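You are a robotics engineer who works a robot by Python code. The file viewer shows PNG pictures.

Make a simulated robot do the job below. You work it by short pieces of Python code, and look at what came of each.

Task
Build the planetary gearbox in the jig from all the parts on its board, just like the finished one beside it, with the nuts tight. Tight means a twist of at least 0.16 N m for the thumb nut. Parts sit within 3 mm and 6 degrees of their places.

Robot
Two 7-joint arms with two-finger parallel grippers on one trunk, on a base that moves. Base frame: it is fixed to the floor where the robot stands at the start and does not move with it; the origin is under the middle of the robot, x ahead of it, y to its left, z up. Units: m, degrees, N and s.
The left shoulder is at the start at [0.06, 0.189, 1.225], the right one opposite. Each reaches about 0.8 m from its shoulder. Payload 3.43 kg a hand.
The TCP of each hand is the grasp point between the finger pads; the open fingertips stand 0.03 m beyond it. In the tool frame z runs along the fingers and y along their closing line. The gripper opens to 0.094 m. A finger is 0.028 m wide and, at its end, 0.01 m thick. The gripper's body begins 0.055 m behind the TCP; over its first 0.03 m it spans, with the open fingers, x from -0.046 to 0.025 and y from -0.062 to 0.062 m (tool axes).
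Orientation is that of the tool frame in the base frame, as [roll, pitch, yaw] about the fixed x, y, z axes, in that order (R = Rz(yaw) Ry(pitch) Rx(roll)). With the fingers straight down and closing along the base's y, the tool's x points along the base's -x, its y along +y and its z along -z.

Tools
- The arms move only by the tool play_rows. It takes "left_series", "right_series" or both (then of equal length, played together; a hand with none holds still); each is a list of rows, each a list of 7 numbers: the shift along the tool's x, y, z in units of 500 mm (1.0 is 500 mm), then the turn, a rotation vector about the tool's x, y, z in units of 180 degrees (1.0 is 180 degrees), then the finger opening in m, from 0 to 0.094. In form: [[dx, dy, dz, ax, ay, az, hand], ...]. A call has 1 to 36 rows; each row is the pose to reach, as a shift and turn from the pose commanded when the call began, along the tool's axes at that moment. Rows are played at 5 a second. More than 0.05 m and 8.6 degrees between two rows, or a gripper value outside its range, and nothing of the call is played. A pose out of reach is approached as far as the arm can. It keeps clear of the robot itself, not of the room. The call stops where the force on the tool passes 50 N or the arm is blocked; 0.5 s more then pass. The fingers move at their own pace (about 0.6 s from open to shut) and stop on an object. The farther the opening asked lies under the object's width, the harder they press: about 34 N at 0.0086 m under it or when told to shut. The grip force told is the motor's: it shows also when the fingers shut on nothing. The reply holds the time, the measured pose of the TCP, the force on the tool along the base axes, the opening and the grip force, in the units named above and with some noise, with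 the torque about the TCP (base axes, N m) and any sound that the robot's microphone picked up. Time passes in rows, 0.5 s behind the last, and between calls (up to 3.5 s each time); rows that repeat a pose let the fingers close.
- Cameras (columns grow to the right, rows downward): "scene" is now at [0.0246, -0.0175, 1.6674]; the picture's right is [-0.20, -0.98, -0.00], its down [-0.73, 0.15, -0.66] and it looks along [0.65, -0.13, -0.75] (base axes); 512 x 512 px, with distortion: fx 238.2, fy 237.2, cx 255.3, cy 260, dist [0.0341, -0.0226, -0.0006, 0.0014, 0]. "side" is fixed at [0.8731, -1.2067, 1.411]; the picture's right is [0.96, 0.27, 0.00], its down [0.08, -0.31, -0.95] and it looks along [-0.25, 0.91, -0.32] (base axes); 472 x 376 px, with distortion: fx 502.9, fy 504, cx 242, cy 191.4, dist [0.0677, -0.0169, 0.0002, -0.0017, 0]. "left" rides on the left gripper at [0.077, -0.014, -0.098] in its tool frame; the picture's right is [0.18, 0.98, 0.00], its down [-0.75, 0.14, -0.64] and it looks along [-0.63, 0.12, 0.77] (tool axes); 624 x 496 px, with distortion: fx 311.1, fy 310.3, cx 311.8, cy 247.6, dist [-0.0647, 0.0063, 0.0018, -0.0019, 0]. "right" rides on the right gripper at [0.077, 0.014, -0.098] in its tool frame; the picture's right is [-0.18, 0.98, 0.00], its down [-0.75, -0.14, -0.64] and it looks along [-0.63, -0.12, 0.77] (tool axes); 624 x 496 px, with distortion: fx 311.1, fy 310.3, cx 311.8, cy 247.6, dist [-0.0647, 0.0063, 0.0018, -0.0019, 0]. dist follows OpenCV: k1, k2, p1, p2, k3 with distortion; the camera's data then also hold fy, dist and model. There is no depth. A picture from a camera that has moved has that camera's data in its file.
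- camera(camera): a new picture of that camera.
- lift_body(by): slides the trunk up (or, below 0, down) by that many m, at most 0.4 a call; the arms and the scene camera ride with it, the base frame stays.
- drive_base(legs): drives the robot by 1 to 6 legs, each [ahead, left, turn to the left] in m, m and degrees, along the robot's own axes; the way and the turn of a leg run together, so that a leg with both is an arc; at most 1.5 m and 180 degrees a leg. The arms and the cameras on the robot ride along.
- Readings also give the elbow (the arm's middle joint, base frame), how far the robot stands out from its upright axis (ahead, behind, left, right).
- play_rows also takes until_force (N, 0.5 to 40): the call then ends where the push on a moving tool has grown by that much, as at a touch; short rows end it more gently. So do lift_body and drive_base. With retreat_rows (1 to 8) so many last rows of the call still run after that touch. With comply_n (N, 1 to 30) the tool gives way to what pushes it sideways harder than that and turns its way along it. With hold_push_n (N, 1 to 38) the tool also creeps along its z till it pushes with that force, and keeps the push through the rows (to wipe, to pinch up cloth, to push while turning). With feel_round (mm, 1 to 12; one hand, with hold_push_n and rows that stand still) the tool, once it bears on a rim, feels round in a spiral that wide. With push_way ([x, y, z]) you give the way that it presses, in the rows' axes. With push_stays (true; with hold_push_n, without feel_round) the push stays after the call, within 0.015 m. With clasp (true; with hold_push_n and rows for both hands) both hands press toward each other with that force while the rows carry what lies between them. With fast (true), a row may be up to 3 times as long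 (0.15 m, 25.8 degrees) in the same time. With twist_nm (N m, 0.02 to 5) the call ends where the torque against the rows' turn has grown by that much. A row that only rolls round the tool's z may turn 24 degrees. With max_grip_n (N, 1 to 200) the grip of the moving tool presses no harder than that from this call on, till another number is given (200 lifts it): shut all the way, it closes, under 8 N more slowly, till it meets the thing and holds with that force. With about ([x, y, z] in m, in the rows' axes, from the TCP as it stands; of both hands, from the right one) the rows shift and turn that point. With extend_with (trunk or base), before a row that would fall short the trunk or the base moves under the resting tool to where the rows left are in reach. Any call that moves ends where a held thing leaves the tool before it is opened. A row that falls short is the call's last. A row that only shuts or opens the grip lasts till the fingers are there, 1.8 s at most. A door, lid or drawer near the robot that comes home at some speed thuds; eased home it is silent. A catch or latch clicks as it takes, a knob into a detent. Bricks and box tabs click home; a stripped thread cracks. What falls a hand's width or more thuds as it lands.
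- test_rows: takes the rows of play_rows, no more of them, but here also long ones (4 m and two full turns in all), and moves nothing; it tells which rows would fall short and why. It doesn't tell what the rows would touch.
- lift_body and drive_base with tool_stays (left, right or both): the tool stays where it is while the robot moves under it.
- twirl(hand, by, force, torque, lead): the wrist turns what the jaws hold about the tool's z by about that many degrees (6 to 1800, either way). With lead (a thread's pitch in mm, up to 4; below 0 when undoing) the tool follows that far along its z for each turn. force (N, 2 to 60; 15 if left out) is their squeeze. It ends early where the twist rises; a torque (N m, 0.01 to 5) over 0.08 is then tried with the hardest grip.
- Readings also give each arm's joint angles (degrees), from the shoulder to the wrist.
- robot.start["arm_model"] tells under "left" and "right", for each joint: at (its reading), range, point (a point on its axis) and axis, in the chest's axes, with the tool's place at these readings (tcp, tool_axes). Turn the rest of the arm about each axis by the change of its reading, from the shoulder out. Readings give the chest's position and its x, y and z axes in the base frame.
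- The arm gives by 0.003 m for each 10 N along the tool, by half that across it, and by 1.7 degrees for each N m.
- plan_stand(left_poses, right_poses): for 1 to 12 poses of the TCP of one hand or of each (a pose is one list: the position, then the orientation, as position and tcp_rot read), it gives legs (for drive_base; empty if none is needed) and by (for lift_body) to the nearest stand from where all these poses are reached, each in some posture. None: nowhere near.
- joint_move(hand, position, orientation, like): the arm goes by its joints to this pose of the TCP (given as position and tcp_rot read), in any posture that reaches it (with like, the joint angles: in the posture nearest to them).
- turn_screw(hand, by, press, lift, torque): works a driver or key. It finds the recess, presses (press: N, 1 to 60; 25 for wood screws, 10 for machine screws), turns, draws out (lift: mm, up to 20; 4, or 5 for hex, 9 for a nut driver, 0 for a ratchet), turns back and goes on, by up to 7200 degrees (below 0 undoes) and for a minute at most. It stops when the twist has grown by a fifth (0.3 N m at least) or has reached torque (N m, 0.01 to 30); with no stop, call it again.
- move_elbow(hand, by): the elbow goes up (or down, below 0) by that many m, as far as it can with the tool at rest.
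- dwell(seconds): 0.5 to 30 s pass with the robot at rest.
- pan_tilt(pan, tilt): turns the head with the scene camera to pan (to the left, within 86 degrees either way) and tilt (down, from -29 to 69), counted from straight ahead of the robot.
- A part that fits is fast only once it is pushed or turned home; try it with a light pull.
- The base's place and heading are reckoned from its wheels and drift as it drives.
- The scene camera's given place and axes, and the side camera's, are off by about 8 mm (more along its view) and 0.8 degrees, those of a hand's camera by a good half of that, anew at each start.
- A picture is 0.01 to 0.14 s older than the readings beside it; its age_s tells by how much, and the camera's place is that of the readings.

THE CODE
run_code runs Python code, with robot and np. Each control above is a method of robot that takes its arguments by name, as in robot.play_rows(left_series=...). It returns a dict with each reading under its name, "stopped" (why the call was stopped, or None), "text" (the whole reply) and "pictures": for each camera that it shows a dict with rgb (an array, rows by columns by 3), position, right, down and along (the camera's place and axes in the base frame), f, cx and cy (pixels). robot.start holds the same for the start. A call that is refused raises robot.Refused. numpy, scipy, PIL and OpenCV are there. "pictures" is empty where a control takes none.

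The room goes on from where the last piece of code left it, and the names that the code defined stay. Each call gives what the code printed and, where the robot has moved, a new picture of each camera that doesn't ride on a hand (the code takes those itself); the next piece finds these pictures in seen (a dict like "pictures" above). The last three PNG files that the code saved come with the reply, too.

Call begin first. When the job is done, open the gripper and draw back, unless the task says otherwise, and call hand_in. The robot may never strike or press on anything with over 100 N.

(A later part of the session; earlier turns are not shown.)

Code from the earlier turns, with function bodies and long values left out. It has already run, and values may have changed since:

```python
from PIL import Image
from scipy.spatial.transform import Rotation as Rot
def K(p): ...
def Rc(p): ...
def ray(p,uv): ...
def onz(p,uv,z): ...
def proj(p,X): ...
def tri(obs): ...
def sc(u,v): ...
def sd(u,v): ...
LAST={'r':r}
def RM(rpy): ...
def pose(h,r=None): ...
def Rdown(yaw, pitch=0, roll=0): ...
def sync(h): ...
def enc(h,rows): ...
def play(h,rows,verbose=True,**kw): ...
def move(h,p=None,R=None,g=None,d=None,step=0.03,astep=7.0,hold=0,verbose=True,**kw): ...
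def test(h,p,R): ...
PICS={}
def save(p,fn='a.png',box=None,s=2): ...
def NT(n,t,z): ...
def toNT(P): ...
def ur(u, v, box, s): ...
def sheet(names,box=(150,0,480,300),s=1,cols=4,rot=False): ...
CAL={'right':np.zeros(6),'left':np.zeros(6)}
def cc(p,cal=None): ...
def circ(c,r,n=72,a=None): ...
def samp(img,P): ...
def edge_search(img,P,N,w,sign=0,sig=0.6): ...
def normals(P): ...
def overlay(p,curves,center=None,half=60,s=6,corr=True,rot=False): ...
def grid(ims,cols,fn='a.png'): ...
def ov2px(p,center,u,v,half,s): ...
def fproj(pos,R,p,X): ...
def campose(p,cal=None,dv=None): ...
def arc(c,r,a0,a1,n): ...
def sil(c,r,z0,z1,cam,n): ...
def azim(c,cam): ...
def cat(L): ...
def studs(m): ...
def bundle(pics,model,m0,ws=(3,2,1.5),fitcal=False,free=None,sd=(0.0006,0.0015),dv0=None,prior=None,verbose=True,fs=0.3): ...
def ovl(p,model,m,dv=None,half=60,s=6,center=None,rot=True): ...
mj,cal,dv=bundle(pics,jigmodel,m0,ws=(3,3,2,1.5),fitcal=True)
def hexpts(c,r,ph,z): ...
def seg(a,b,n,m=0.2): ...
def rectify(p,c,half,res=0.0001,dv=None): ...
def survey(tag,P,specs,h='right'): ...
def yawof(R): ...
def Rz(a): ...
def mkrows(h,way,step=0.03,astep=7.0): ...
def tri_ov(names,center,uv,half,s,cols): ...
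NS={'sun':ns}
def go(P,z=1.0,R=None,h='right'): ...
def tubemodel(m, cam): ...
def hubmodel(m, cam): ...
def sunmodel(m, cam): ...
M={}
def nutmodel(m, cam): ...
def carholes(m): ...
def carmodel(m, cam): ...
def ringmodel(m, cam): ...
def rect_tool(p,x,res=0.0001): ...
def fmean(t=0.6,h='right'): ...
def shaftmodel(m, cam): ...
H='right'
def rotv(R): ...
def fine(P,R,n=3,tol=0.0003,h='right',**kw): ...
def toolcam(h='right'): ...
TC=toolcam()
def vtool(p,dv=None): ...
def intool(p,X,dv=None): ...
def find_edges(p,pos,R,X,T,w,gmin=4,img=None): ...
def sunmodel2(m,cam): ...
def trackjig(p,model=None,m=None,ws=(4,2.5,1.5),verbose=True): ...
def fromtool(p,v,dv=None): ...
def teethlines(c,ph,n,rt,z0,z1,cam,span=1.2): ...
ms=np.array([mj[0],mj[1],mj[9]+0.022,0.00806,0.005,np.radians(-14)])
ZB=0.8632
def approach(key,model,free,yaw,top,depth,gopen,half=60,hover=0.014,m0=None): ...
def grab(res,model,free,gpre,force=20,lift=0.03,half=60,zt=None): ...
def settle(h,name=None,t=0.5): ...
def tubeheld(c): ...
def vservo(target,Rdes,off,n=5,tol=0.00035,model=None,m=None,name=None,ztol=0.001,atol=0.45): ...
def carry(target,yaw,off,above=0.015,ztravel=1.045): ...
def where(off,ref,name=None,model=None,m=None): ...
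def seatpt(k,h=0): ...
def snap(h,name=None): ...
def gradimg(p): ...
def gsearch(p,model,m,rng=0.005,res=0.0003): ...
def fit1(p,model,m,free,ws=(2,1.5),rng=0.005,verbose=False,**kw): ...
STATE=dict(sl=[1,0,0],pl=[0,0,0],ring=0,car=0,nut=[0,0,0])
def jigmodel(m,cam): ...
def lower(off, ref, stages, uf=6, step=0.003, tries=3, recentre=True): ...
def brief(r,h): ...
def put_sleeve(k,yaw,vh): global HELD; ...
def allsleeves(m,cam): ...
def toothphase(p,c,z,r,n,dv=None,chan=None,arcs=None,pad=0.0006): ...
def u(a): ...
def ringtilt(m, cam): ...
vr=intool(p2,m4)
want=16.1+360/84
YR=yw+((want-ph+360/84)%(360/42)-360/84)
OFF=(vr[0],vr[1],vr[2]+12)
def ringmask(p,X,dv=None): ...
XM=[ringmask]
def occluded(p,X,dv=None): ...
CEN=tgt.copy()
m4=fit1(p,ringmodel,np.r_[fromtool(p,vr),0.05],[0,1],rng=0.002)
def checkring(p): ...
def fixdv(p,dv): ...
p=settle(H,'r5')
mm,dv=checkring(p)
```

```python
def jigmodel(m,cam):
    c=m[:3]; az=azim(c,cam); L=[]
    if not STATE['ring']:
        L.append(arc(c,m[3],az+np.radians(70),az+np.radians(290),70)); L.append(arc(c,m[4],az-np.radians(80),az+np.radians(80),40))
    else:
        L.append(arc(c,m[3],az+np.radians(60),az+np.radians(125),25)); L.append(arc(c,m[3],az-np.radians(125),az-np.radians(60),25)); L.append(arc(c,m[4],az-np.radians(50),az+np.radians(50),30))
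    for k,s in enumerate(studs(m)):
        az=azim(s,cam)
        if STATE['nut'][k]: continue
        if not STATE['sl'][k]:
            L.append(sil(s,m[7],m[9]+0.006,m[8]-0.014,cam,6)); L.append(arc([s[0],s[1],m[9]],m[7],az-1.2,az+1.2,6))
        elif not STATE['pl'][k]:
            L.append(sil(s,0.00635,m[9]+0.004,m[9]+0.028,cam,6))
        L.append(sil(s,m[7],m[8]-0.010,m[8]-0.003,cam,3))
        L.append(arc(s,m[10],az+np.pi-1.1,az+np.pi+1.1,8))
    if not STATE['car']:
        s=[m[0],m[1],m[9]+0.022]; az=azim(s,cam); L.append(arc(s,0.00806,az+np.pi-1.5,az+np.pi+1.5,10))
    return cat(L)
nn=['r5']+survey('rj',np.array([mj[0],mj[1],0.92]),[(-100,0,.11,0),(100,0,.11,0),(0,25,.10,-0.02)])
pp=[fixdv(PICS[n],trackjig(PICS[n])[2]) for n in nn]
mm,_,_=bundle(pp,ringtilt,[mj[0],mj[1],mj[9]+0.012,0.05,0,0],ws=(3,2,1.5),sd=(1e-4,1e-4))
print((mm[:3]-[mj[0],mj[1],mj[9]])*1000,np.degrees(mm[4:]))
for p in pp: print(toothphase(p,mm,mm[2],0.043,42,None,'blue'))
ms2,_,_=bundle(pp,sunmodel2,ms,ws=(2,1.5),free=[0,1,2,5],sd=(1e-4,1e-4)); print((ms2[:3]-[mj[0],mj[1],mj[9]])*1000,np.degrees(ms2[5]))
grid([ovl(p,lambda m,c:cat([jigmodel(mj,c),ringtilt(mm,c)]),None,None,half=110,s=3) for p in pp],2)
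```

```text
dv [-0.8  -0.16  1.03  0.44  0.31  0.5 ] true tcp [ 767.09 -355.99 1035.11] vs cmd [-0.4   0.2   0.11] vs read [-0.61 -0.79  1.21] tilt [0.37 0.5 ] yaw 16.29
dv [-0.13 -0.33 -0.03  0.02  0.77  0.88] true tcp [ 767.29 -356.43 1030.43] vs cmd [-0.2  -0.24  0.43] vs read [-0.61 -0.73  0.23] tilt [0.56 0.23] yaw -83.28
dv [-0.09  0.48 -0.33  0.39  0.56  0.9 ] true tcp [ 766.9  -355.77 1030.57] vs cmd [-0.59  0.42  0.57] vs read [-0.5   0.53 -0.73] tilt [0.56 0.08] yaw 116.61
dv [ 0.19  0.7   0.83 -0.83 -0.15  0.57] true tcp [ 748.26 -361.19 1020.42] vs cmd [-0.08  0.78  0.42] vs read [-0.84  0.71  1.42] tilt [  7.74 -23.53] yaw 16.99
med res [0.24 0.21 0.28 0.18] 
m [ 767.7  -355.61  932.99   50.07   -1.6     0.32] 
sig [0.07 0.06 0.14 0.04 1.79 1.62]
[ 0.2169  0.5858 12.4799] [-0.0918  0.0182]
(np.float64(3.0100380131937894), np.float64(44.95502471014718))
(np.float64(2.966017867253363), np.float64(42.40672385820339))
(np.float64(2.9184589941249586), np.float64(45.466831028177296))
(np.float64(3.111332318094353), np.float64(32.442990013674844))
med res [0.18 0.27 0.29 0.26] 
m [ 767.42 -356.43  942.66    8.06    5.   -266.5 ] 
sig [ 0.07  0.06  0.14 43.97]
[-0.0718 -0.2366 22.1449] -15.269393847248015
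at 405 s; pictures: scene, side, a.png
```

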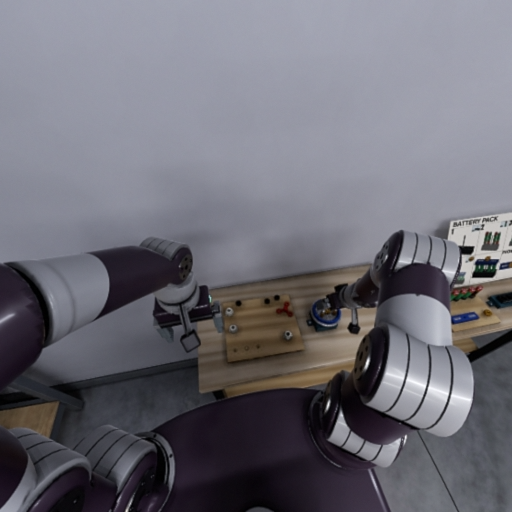

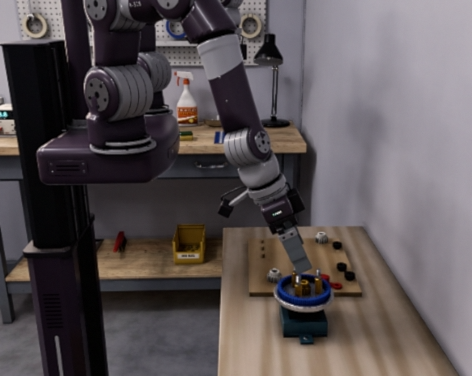

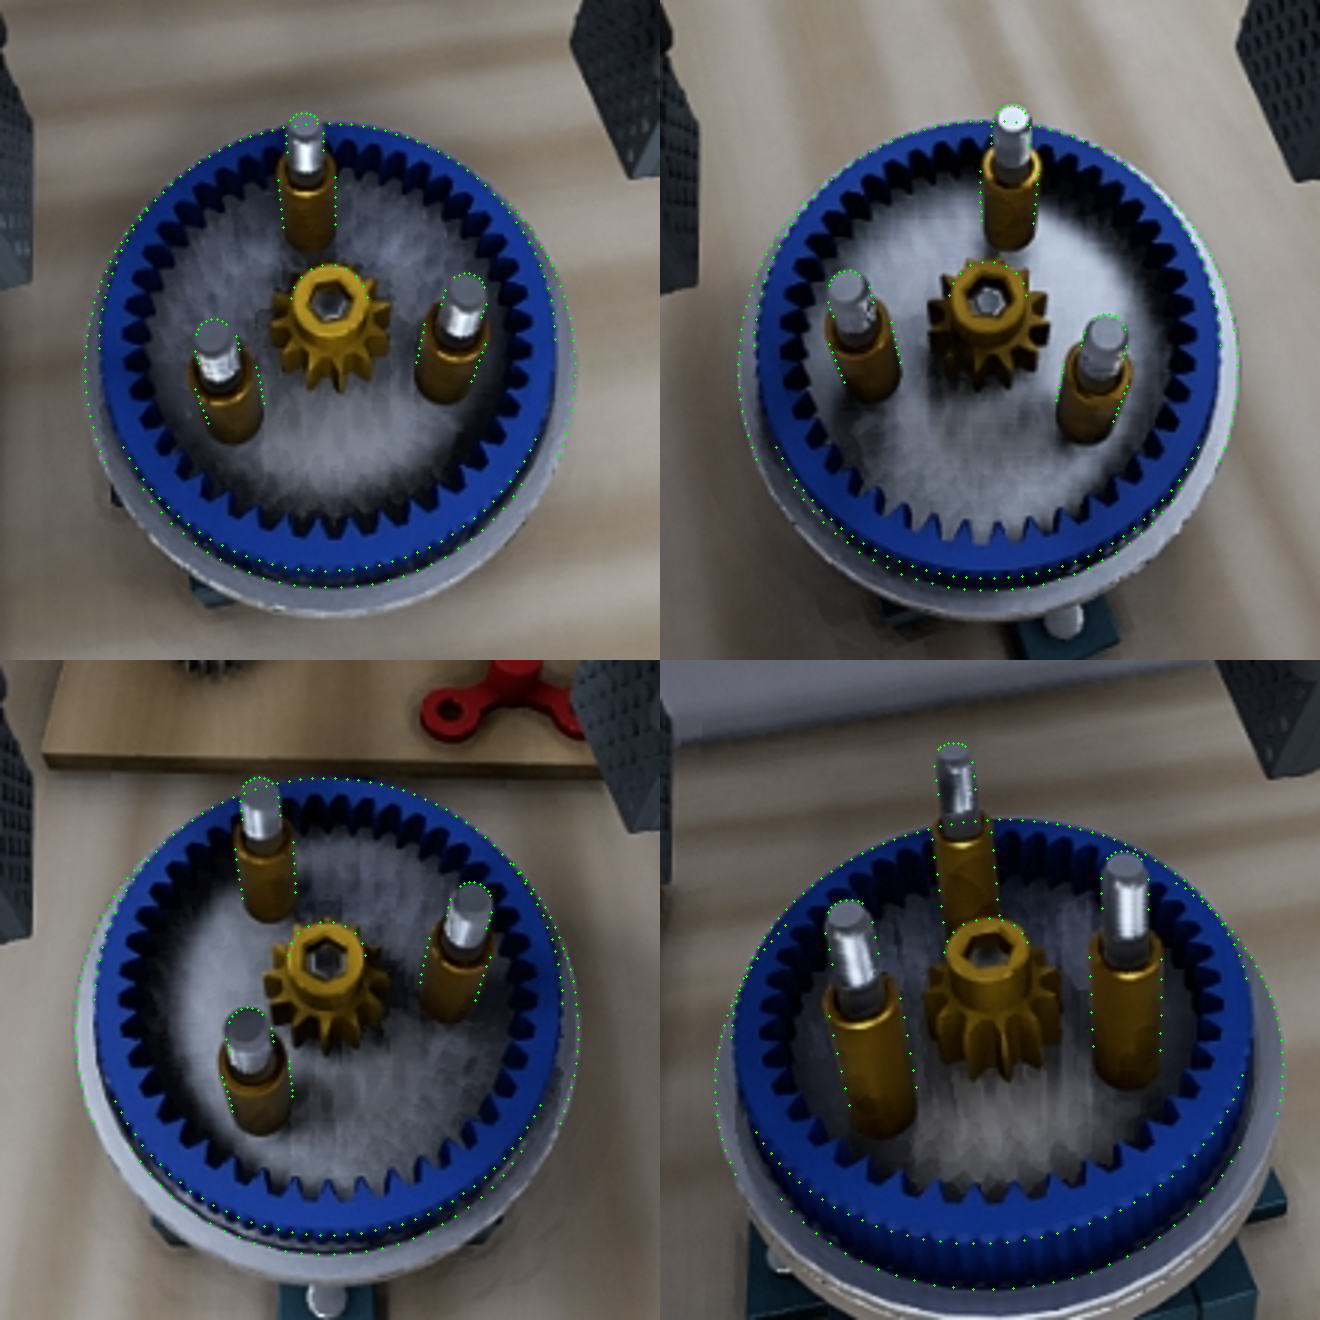

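```python
def planetphase(p,m,dv=None):
    cam=campose(p,None,dv)[0]; az=azim(m,cam)
    f=lambda a:np.abs((a-az+np.pi)%(2*np.pi)-np.pi)<1.5
    return toothphase(p,m,m[2]-0.0108,0.0148,15,dv,None,f,pad=0.0005)
for k in('pl1','pl2','pl3'):
    M[k][2:]=[ZB+0.022,0.01065,0.00683]
    print(k,[np.round(planetphase(PICS[n],fit1(PICS[n],hubmodel,M[k],[0,1],rng=0.003)),1) for n in NS[k]])
ims=[]
for n in NS['pl3']:
    p=PICS[n]; m=fit1(p,hubmodel,M['pl3'],[0,1],rng=0.003); ph=planetphase(p,m)[0]
    ims.append(overlay(p,[teethlines(m,np.radians(ph),15,0.0168,m[2]-0.020,m[2]-0.012,campose(p)[0],2.0)],center=m[:3]-[0,0,0.01],half=35,s=7,rot=True))
grid(ims,3)
```

```text
pl1 [array([ 2.9, 49.9]), array([ 3.3, 51.3]), array([ 1.8, 54.5])]
pl2 [array([17.5, 47.5]), array([18.3, 54.7]), array([16. , 50.1])]
pl3 [array([15.5, 36.6]), array([14.9, 46.5]), array([13.9, 50.8])]
at 405 s; pictures: a.png
```

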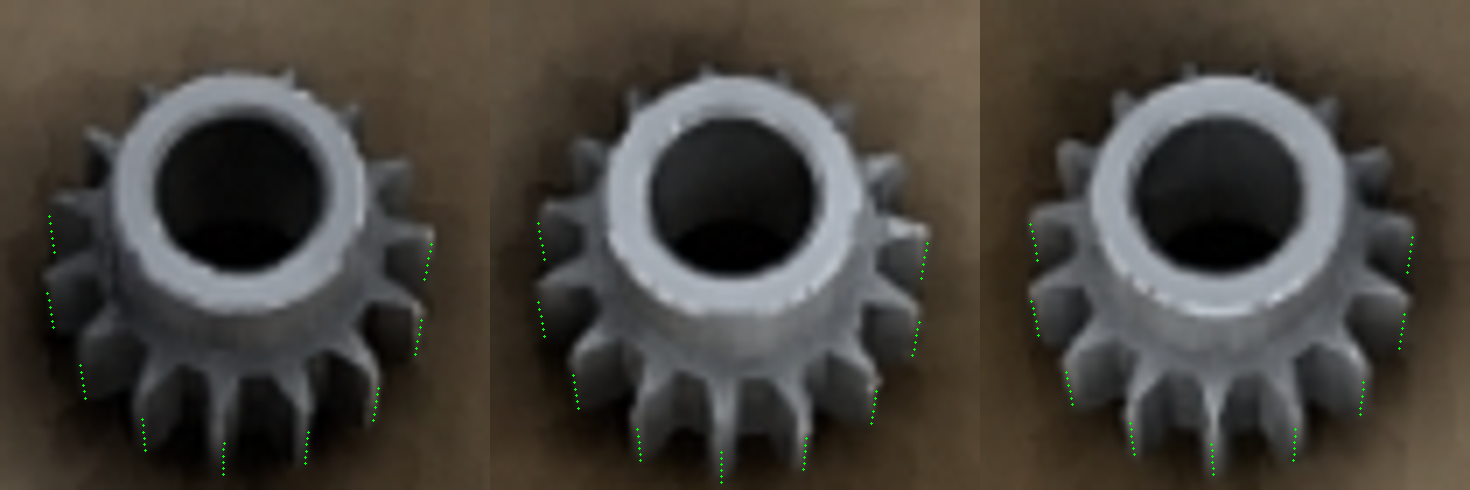

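```python
move(H,[mj[0],mj[1],1.04],Rdown(16.2),verbose=False); sync(H)
res=approach('pl3',hubmodel,[0,1],14.8,ZB+0.022,0.008,0.038)
if res: print(planetphase(*res),yawof(vtool(res[0])[1]))
```

```text
pl3 shift [1.1 0.3] in tool [-1.8 -0.  45.8] good 0.94
down: in tool [ 0.86  1.58 21.23] [ 0.6839 -0.2193  0.9066] [-0.18, 0.4, -0.03]
(np.float64(15.062628274497609), np.float64(37.37777235228241)) 14.884370882274272
at 415 s; pictures: scene, side, a.png
```

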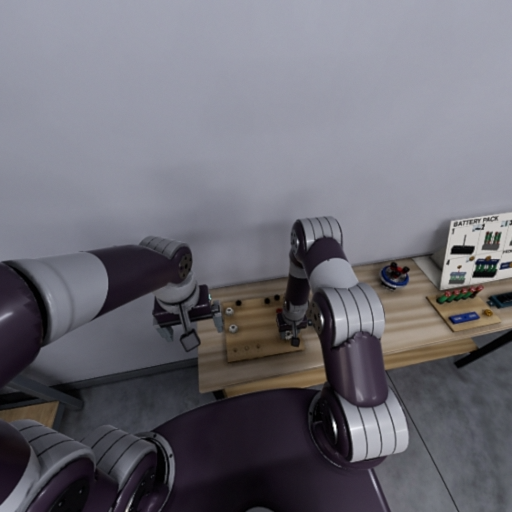

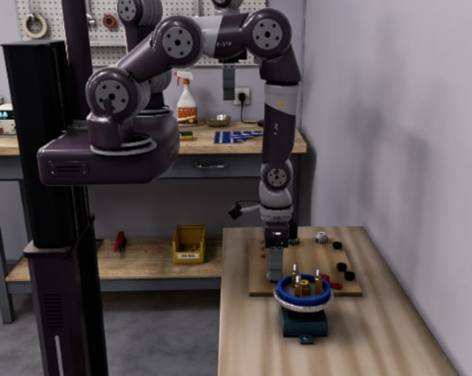

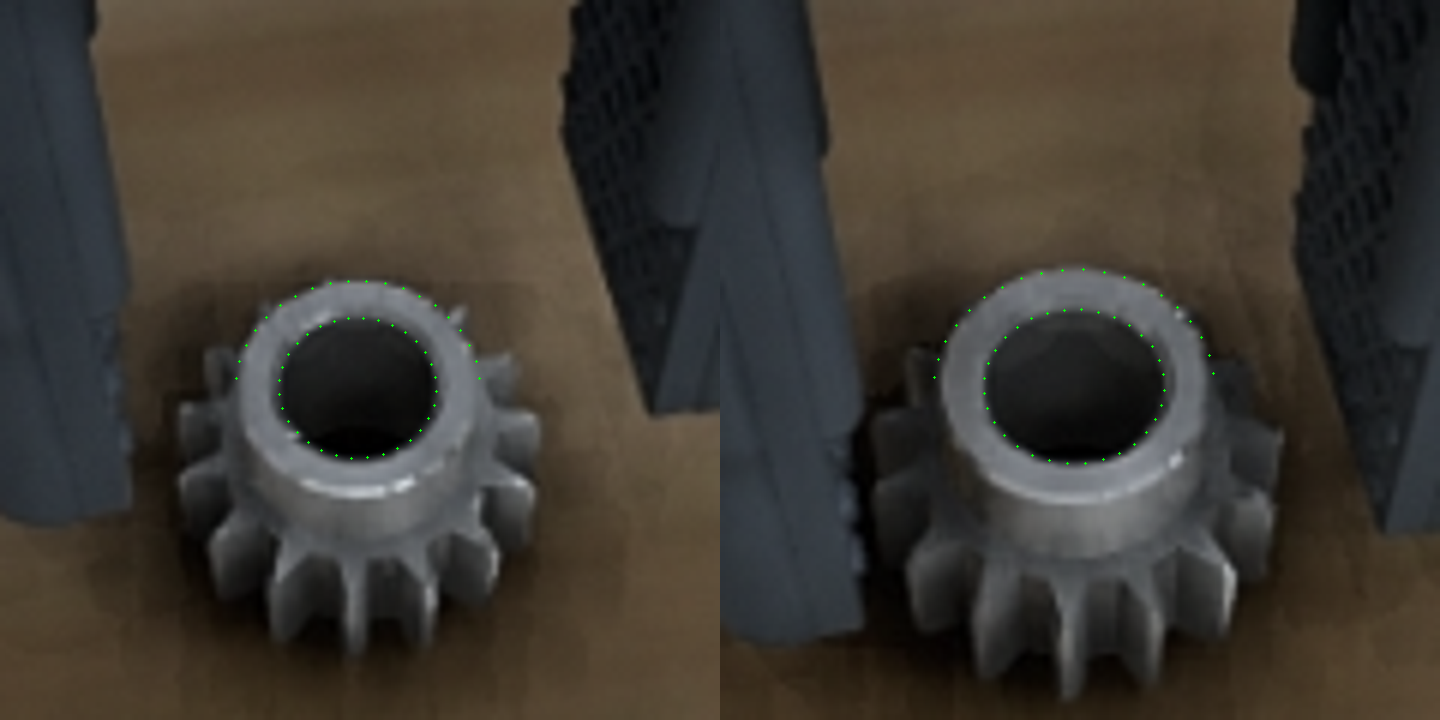

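```python
def grab(res,model,free,gpre,force=20,lift=0.03,zt=None):
    p,m=res; v=intool(p,m)
    for i in range(2):
        if abs(v[1])>0.7 or abs(v[0])>2.0 or (zt and abs(v[2]-zt)>0.9):
            t,R=vtool(p); move(H,d=[m[0]-t[0],m[1]-t[1],(zt-v[2])/1000 if zt else 0],verbose=False,hold=1)
            p=settle(H); m=fit1(p,model,m,free); v=intool(p,m)
    print('before',np.round(v,2))
    move(H,g=gpre,hold=1,verbose=False)
    r=move(H,g=0.0,hold=3,max_grip_n=force)
    r=move(H,d=[0,0,lift],step=0.006,verbose=False)
    p2=settle(H); print('w',p2['w'],LAST['r']['right_mean force'])
    return p,m,p2,v
def hubmodel2(m,cam):
    az=azim(m,cam); return cat([hubmodel(m,cam),arc(m[:3],m[3]-0.0004,az-1.0,az+1.0,12)])
def planet_inhand(p,m,p2,v):
    rel0=(planetphase(p,m)[0]-yawof(vtool(p)[1])+12)%24-12
    v=v.copy(); v[1]=0
    m2=np.r_[fromtool(p2,v),0.01065,0.00683]; m3=fit1(p2,hubmodel,m2,[0,1],rng=0.002); vh=intool(p2,m3)
    ph=planetphase(p2,m3); rel=(ph[0]-yawof(vtool(p2)[1])+12)%24-12
    print('in hand',vh,'rel phase before',rel0,'after',rel,ph[1])
    GAMs=[overlay(q,[hubmodel(mm,campose(q)[0])[0],teethlines(mm,np.radians(yawof(vtool(q)[1])+rel0),15,0.0168,mm[2]-0.020,mm[2]-0.012,campose(q)[0],2.0)],center=mm[:3]-[0,0,0.01],half=45,s=7,rot=True) for q,mm in((p,m),(p2,m3))]
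    grid(GAMs,2,'b.png'); return vh,rel0,rel
p,m,p2,v=grab(res,hubmodel,[0,1],0.027,force=20,zt=22.3)
vh,rel0,rel=planet_inhand(p,m,p2,v)
```

```text
before [-0.28  0.43 22.08]
t419.3 pos [ 0.6843 -0.2178  0.9061] rot [-179.9, 0.0, -165.0] F [0.6, 0.7, 0.6] T [0.01, -0.04, 0.04] w 0.0193 ff 19.9
w 0.0193 [0.1, 0.05, 0.15]
in hand [-0.2413  0.0164 22.0846] rel phase before -0.22791793530636895 after 2.51642475739402 37.365221430702746
at 422 s; pictures: scene, side, b.png
```

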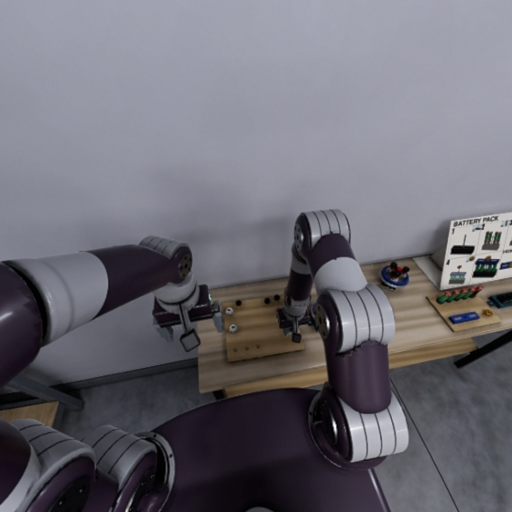

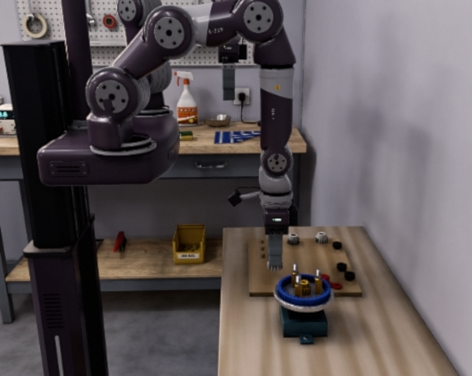

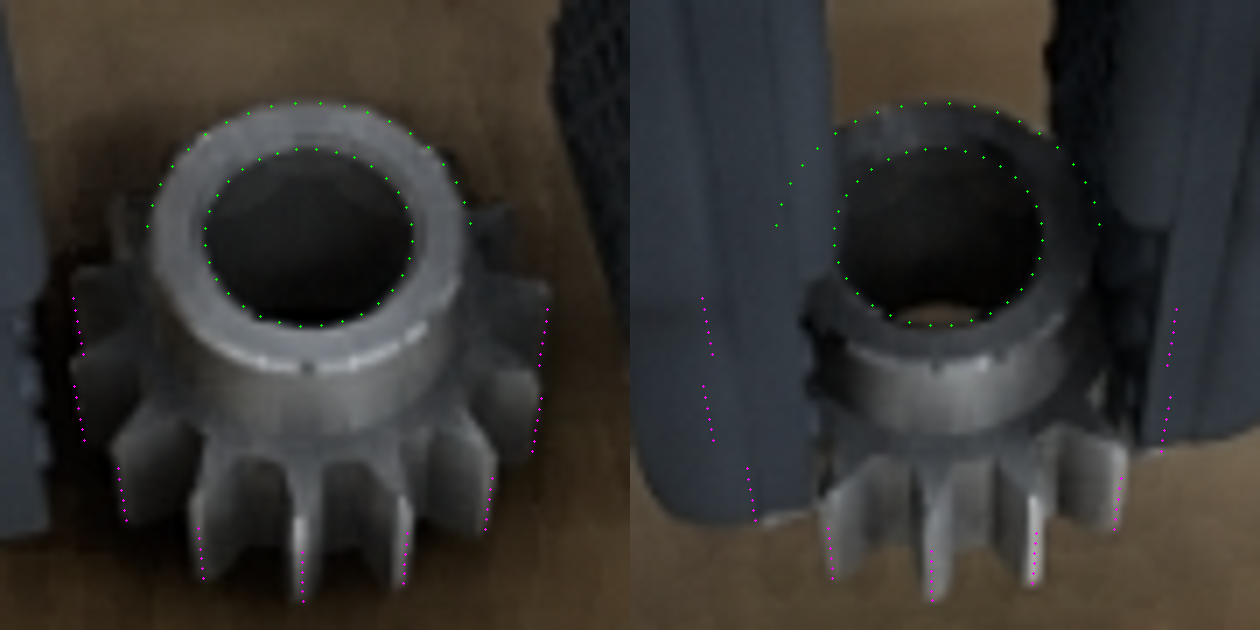

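```python
def planetmask(p,X,dv=None):
    t,R=vtool(p,dv); Y=(X-t)@R; o=TC[0]; occ=np.zeros(len(X),bool)
    for dz,rad in [(0,.0115),(5,.0115),(10,.018),(14,.018),(18,.018),(22,.018)]:
        z=(vh[2]+dz)/1000; s=(z-o[2])/(Y[:,2]-o[2]); Q=o+(Y-o)*s[:,None]
        occ|=(s<1)&(np.hypot(Q[:,0]-vh[0]/1000,Q[:,1]-vh[1]/1000)<rad)
    return occ
def put_planet1(k,yaw):
    XM[:]=[planetmask]
    OFF=(vh[0],vh[1],vh[2]+22)
    carry(seatpt(k,0.056),yaw,OFF,above=0.004)
    p,t,R,dv=vservo(seatpt(k,0.056),Rdown(yaw),OFF,n=1,tol=0.0008)
    p,t,R,dv=vservo(seatpt(k,0.033),Rdown(yaw),OFF,n=5,tol=0.0004)
    im0=ovl(p,jigmodel,mj,dv,half=120,s=3)
    p,dv,e,ok=lower(OFF,seatpt(k),[15],step=0.0025)
    grid([im0,ovl(p,jigmodel,mj,dv,half=120,s=3)],2)
    return OFF,ok
OFF,ok=put_planet1(0,17.2); print(ok)
```

```text
err mm [-0.66 -0.6  -4.58] deg [-0.06 -0.33  0.28] dv [0.5 0.2 0.4]
err mm [ 0.09 -0.6   0.03] deg [-0.06  0.06 -0.21] dv [0.1 1.  0.7]
err mm [  0.07  -0.57 -22.95] deg [-0.06  0.05 -0.21] dv [0.2 0.9 0.7]
err mm [ 0.17 -0.19 -0.3 ] deg [-0.08  0.09 -0.25] dv [0.3 0.1 0.5]
part vs seat mm [-0.31  0.21 33.44] F [0.0, 0.09, -0.19] T [-0.04, 0.0, 0.02] w 0.0193 yaw 17.45
part vs seat mm [-0.22 -0.59 15.52] F [0.23, -0.14, -0.49] T [-0.01, -0.03, 0.03] w 0.0193 yaw 17.4
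True
at 433 s; pictures: scene, side, a.png
```

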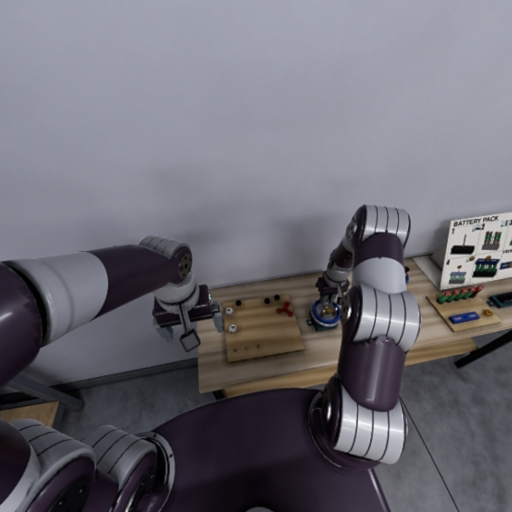

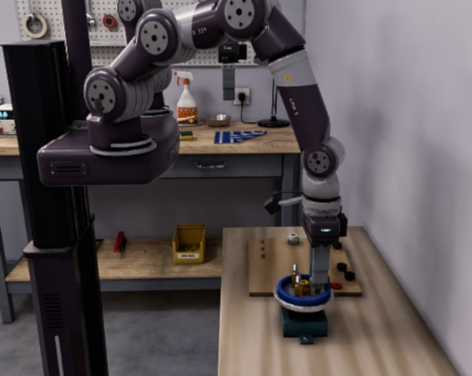

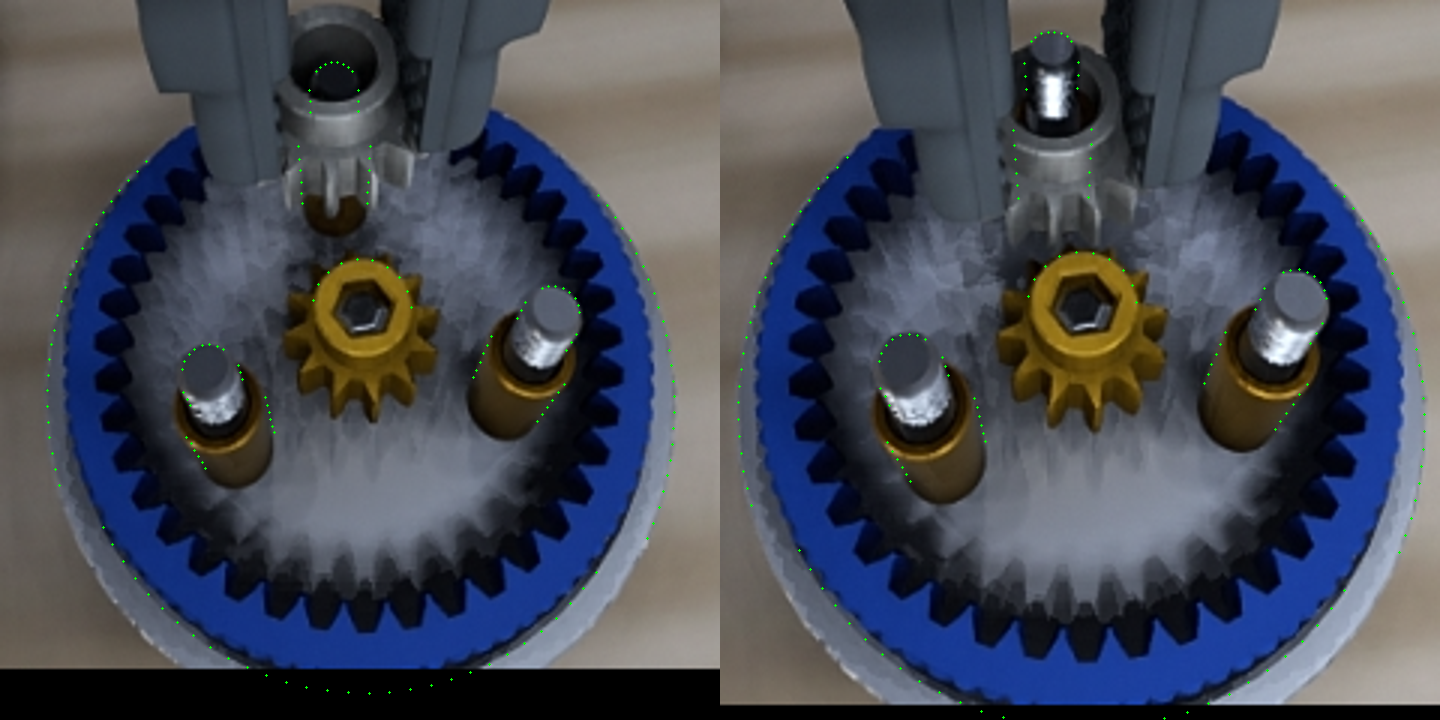

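```python
r=move(H,d=[0.0002,0.0005,-0.0145],step=0.0015,until_force=5)
p,dv,e=where(OFF,seatpt(0))
grid([ovl(p,jigmodel,mj,dv,half=130,s=4)],1)
```

```text
t436.1 pos [ 0.7926 -0.3497  0.965 ] rot [-180.0, 0.1, -162.6] F [1.1, 0.4, 1.2] T [-0.01, 0.02, 0.03] w 0.0193 ff 19.7 STOPPED: stopped in row 10 (right hand): the force on the tool changed by as much as was asked; the commanded pose now 
part vs seat mm [-0.39 -0.49  0.71] F [-0.06, -0.19, 1.1] T [0.0, 0.03, 0.0] w 0.0193 yaw 17.41
at 437 s; pictures: scene, side, a.png
```

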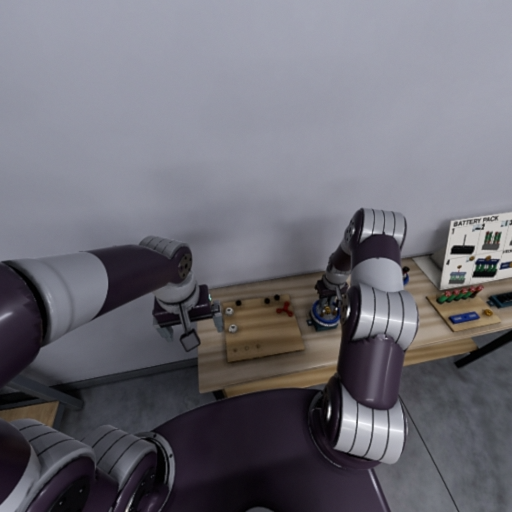

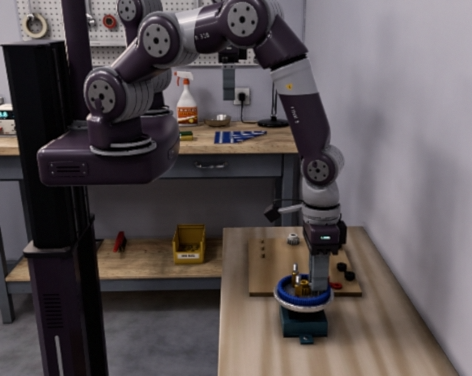

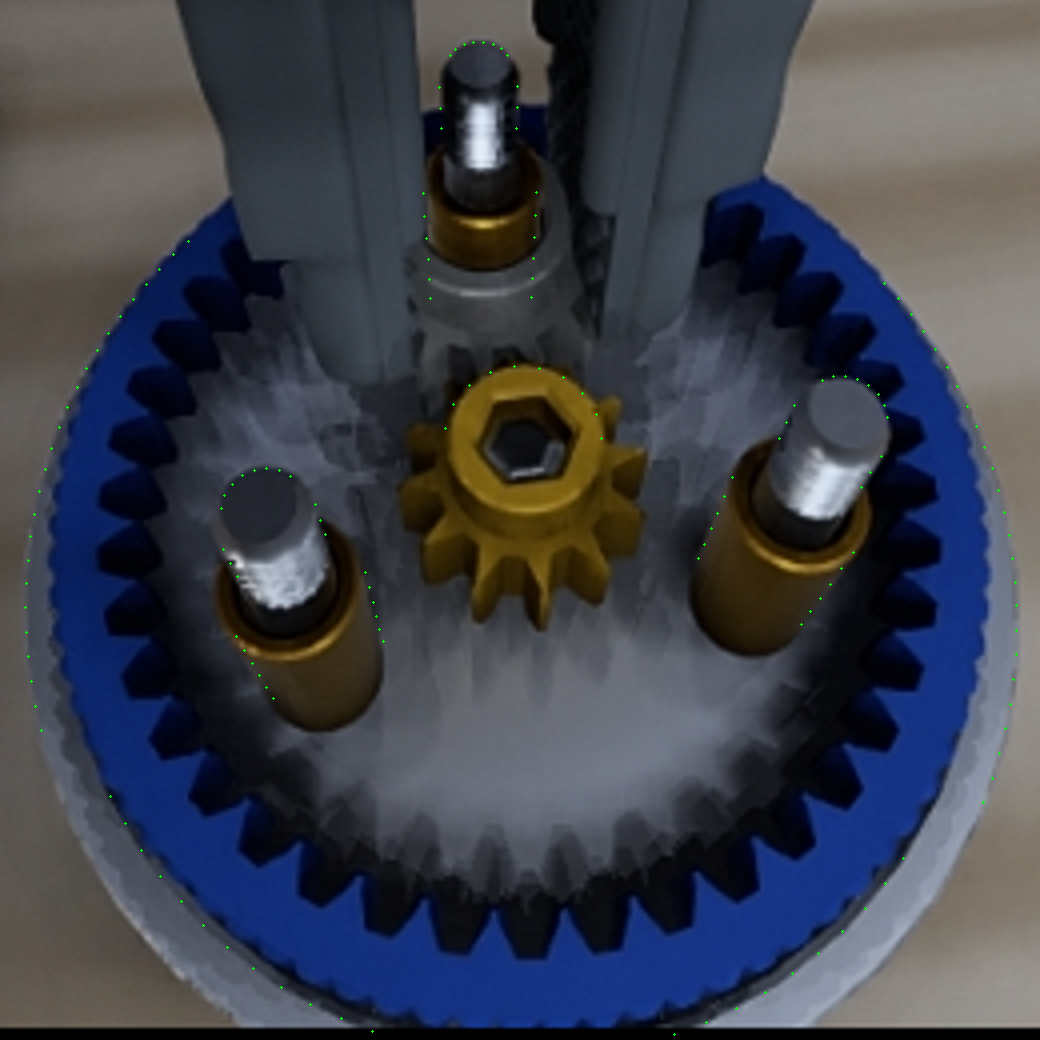

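```python
def release_and_check(k,g=0.029):
    move(H,g=g,hold=3,verbose=False); XM.clear(); STATE['pl'][k]=1
    move(H,d=[0,0,0.065],step=0.008,verbose=False); sync(H)
    move(H,[mj[0],mj[1],1.035],Rdown(16.2),g=0.09,verbose=False,astep=8)
    p=settle(H); mm,dv=checkring(p); q=fixdv(p,dv)
    ms2=fit1(q,sunmodel2,ms,[0,1,5],rng=0,ws=(2,1.5)); print('sun',np.degrees(ms2[5]))
    cur=[jigmodel(mj,campose(q)[0])[0],ringmodel(mm,campose(q)[0])[0]]+[hubmodel2([*seatpt(j,0.022),0.01065,0.00683],campose(q)[0])[0] for j in range(3) if STATE['pl'][j]]
    Image.fromarray(overlay(q,cur,center=[mj[0],mj[1],0.935],half=100,s=5,rot=True)).save('c.png')
    return mm,q
mm,q=release_and_check(0)
sync(H)
res=approach('pl1',hubmodel,[0,1],14.7,ZB+0.022,0.0075,0.038)
if res: print(planetphase(*res),yawof(vtool(res[0])[1]))
```

```text
dv [-0.44  0.26  0.69  0.03 -0.07  0.61] true tcp [ 767.53 -355.43 1037.05] vs cmd [0.04 0.76 2.05] vs read [-0.27 -0.33  0.65] tilt [-0.28  0.01] yaw 16.57
ring off [0.5744 0.4409] tooth (np.float64(2.844115322541022), np.float64(44.13907508100387)) want 3.2428571428571438
sun -18.755251622956848
pl1 shift [ 0.1 -0.3] in tool [ 1.7  1.6 44.3] good 0.94
down: in tool [ 0.24 -0.19 22.46] [ 0.6921 -0.013   0.9073] [0.08, -0.27, -0.62]
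(np.float64(3.0917284758140773), np.float64(38.365092691110156)) 14.930376252394627
at 450 s; pictures: scene, side, c.png, a.png
```

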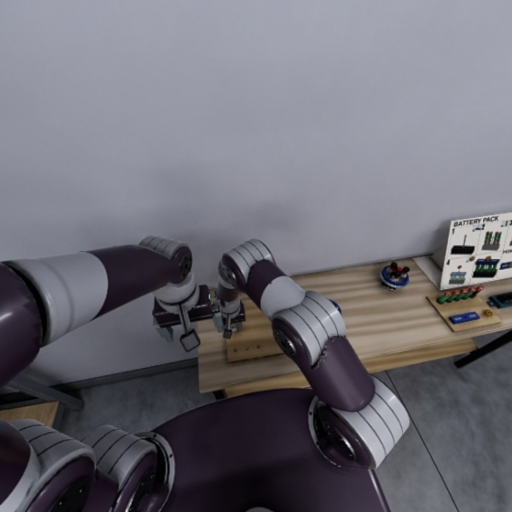

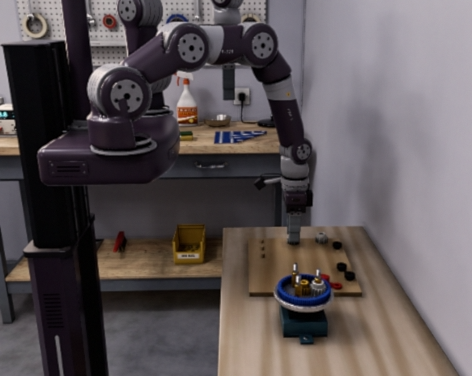

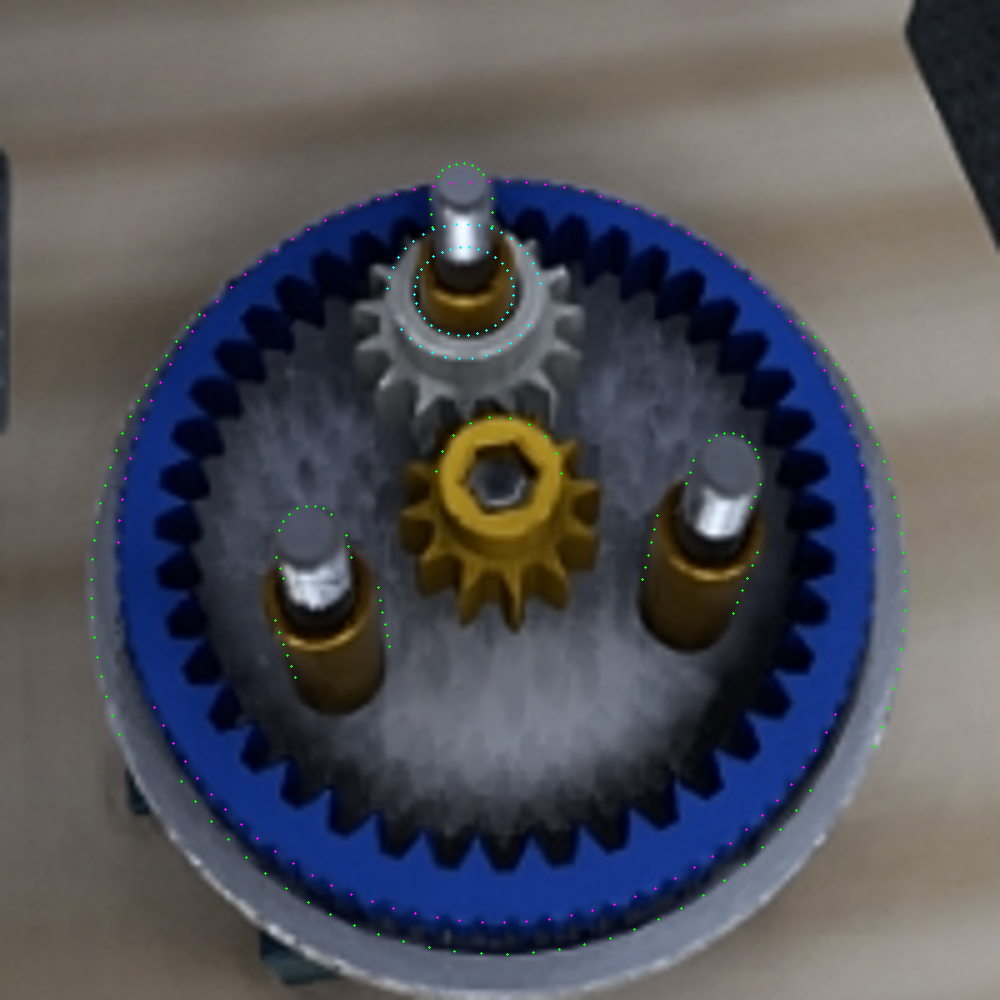

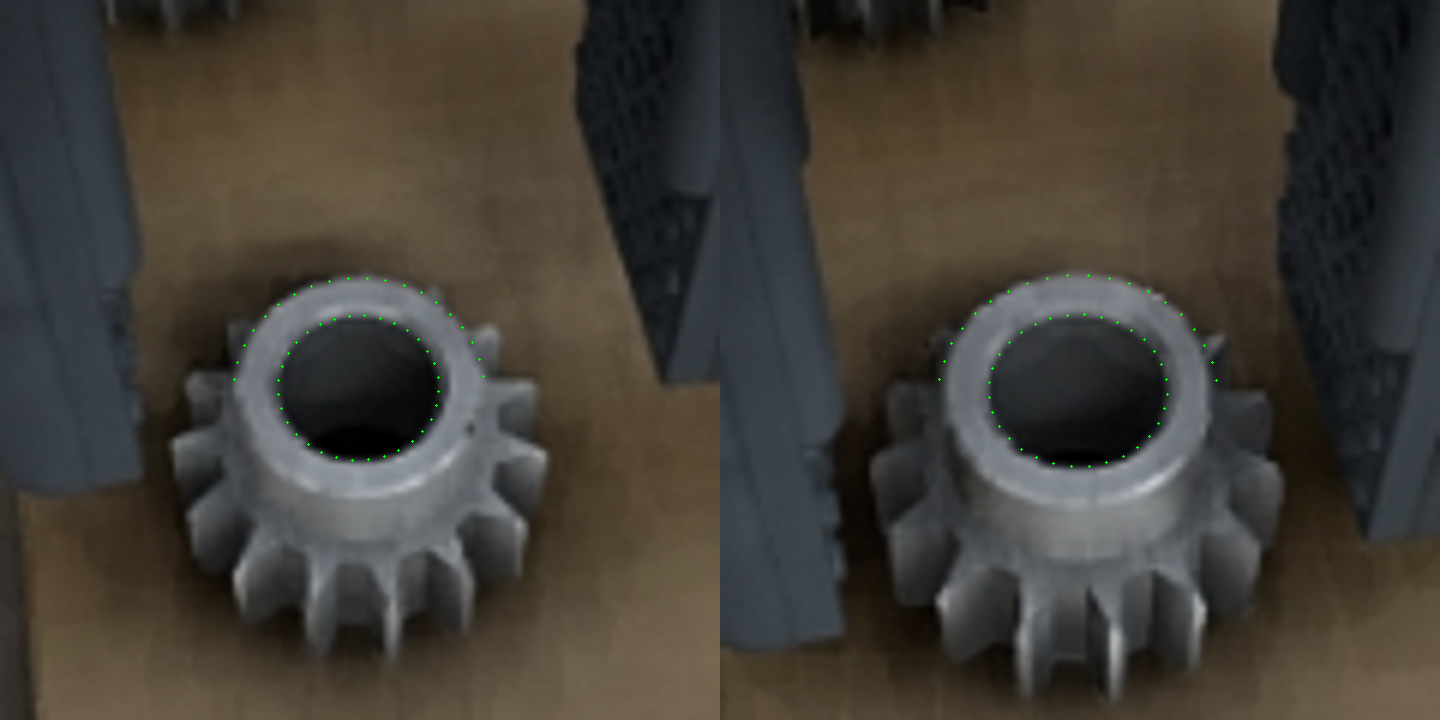

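```python
def sunphase(q):
    cam=campose(q)[0]; az=azim(mj,cam); f=lambda a:np.abs((a-az+np.pi)%(2*np.pi)-np.pi)<1.5
    q2=dict(q); im=q['rgb'].astype(float); y=(im[...,0]+im[...,1])/2-im[...,2]; q2['rgb']=np.dstack([y,y,y])
    return toothphase(q2,mj,mj[9]+0.0112,0.012,12,None,None,f,pad=0.0005)
print([sunphase(x) for x in pp],sunphase(q))
Image.fromarray(overlay(q,[teethlines(mj,np.radians(15.5),12,0.0138,mj[9]+0.001,mj[9]+0.010,campose(q)[0],2)],center=[mj[0],mj[1],0.93],half=35,s=8,rot=True)).save('c.png')
p,m,p2,v=grab(res,hubmodel,[0,1],0.027,force=20,zt=22.3)
vh,rel0,rel=planet_inhand(p,m,p2,v)
```

```text
[(np.float64(16.55842591752286), np.float64(14.866466661238372)), (np.float64(17.919044349041805), np.float64(11.836343541261737)), (np.float64(12.864403855328618), np.float64(17.438124429547642)), (np.float64(18.001976191962846), np.float64(10.631679476418393))] (np.float64(16.669411386756373), np.float64(15.826991351571627))
before [ 0.24 -0.19 22.46]
t451.7 pos [ 0.692  -0.0126  0.9066] rot [-179.8, -0.1, -165.3] F [-0.1, 0.1, -0.4] T [0.02, -0.01, -0.01] w 0.0199 ff 17.6
w 0.0199 [-0.36, 0.03, -0.24]
in hand [-0.1141 -0.1076 22.4555] rel phase before -11.83864777658055 after -10.012755151168001 36.36268314477442
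at 454 s; pictures: scene, side, c.png, b.png
```

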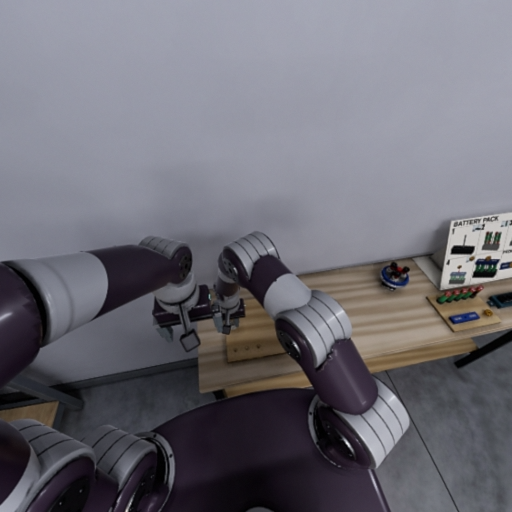

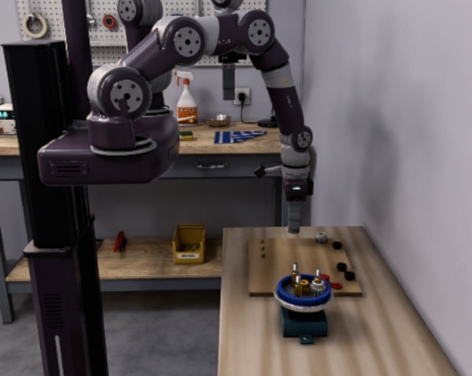

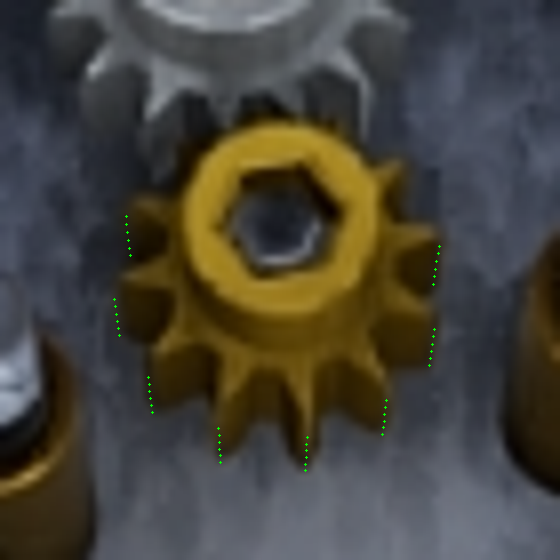

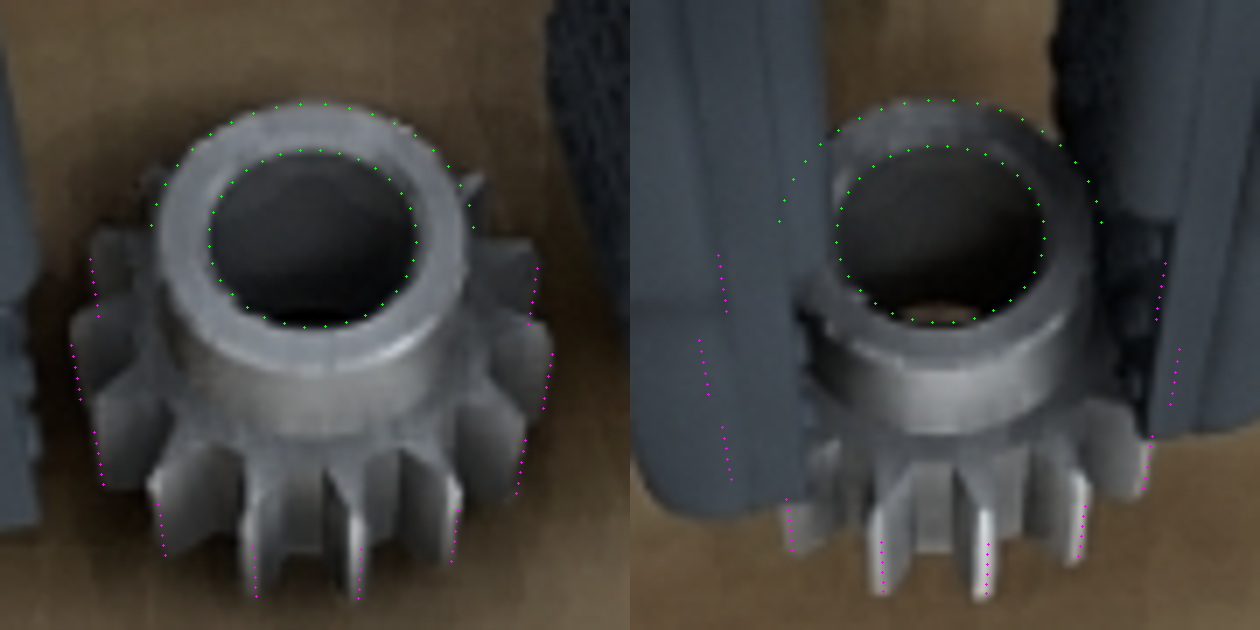

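```python
OFF,ok=put_planet1(2,76.8); print(ok)
```

```text
err mm [ 0.97  0.08 -1.94] deg [-0.16 -0.18 -0.13] dv [-0.5  0.8  0.3]
err mm [ 0.03  0.54 -1.03] deg [-0.12 -0.08 -0.16] dv [-0.7 -0.1  0. ]
err mm [  0.01   0.53 -23.93] deg [-0.12 -0.08 -0.16] dv [-0.6 -0.1 -0. ]
err mm [ 0.12 -0.93  0.3 ] deg [-0.11  0.28  0.43] dv [-0.2  0.1  0.2]
err mm [-0.14 -0.27  0.61] deg [-0.23  0.22 -0.14] dv [-1.2  0.5 -1. ]
part vs seat mm [ 0.11  0.22 32.61] F [-0.18, 0.01, 0.09] T [-0.03, -0.01, -0.01] w 0.0199 yaw 76.93
part vs seat mm [ 0.33  0.26 15.21] F [-0.42, 0.36, -0.31] T [0.01, -0.05, -0.03] w 0.0199 yaw 76.93
True
at 467 s; pictures: scene, side, a.png
```

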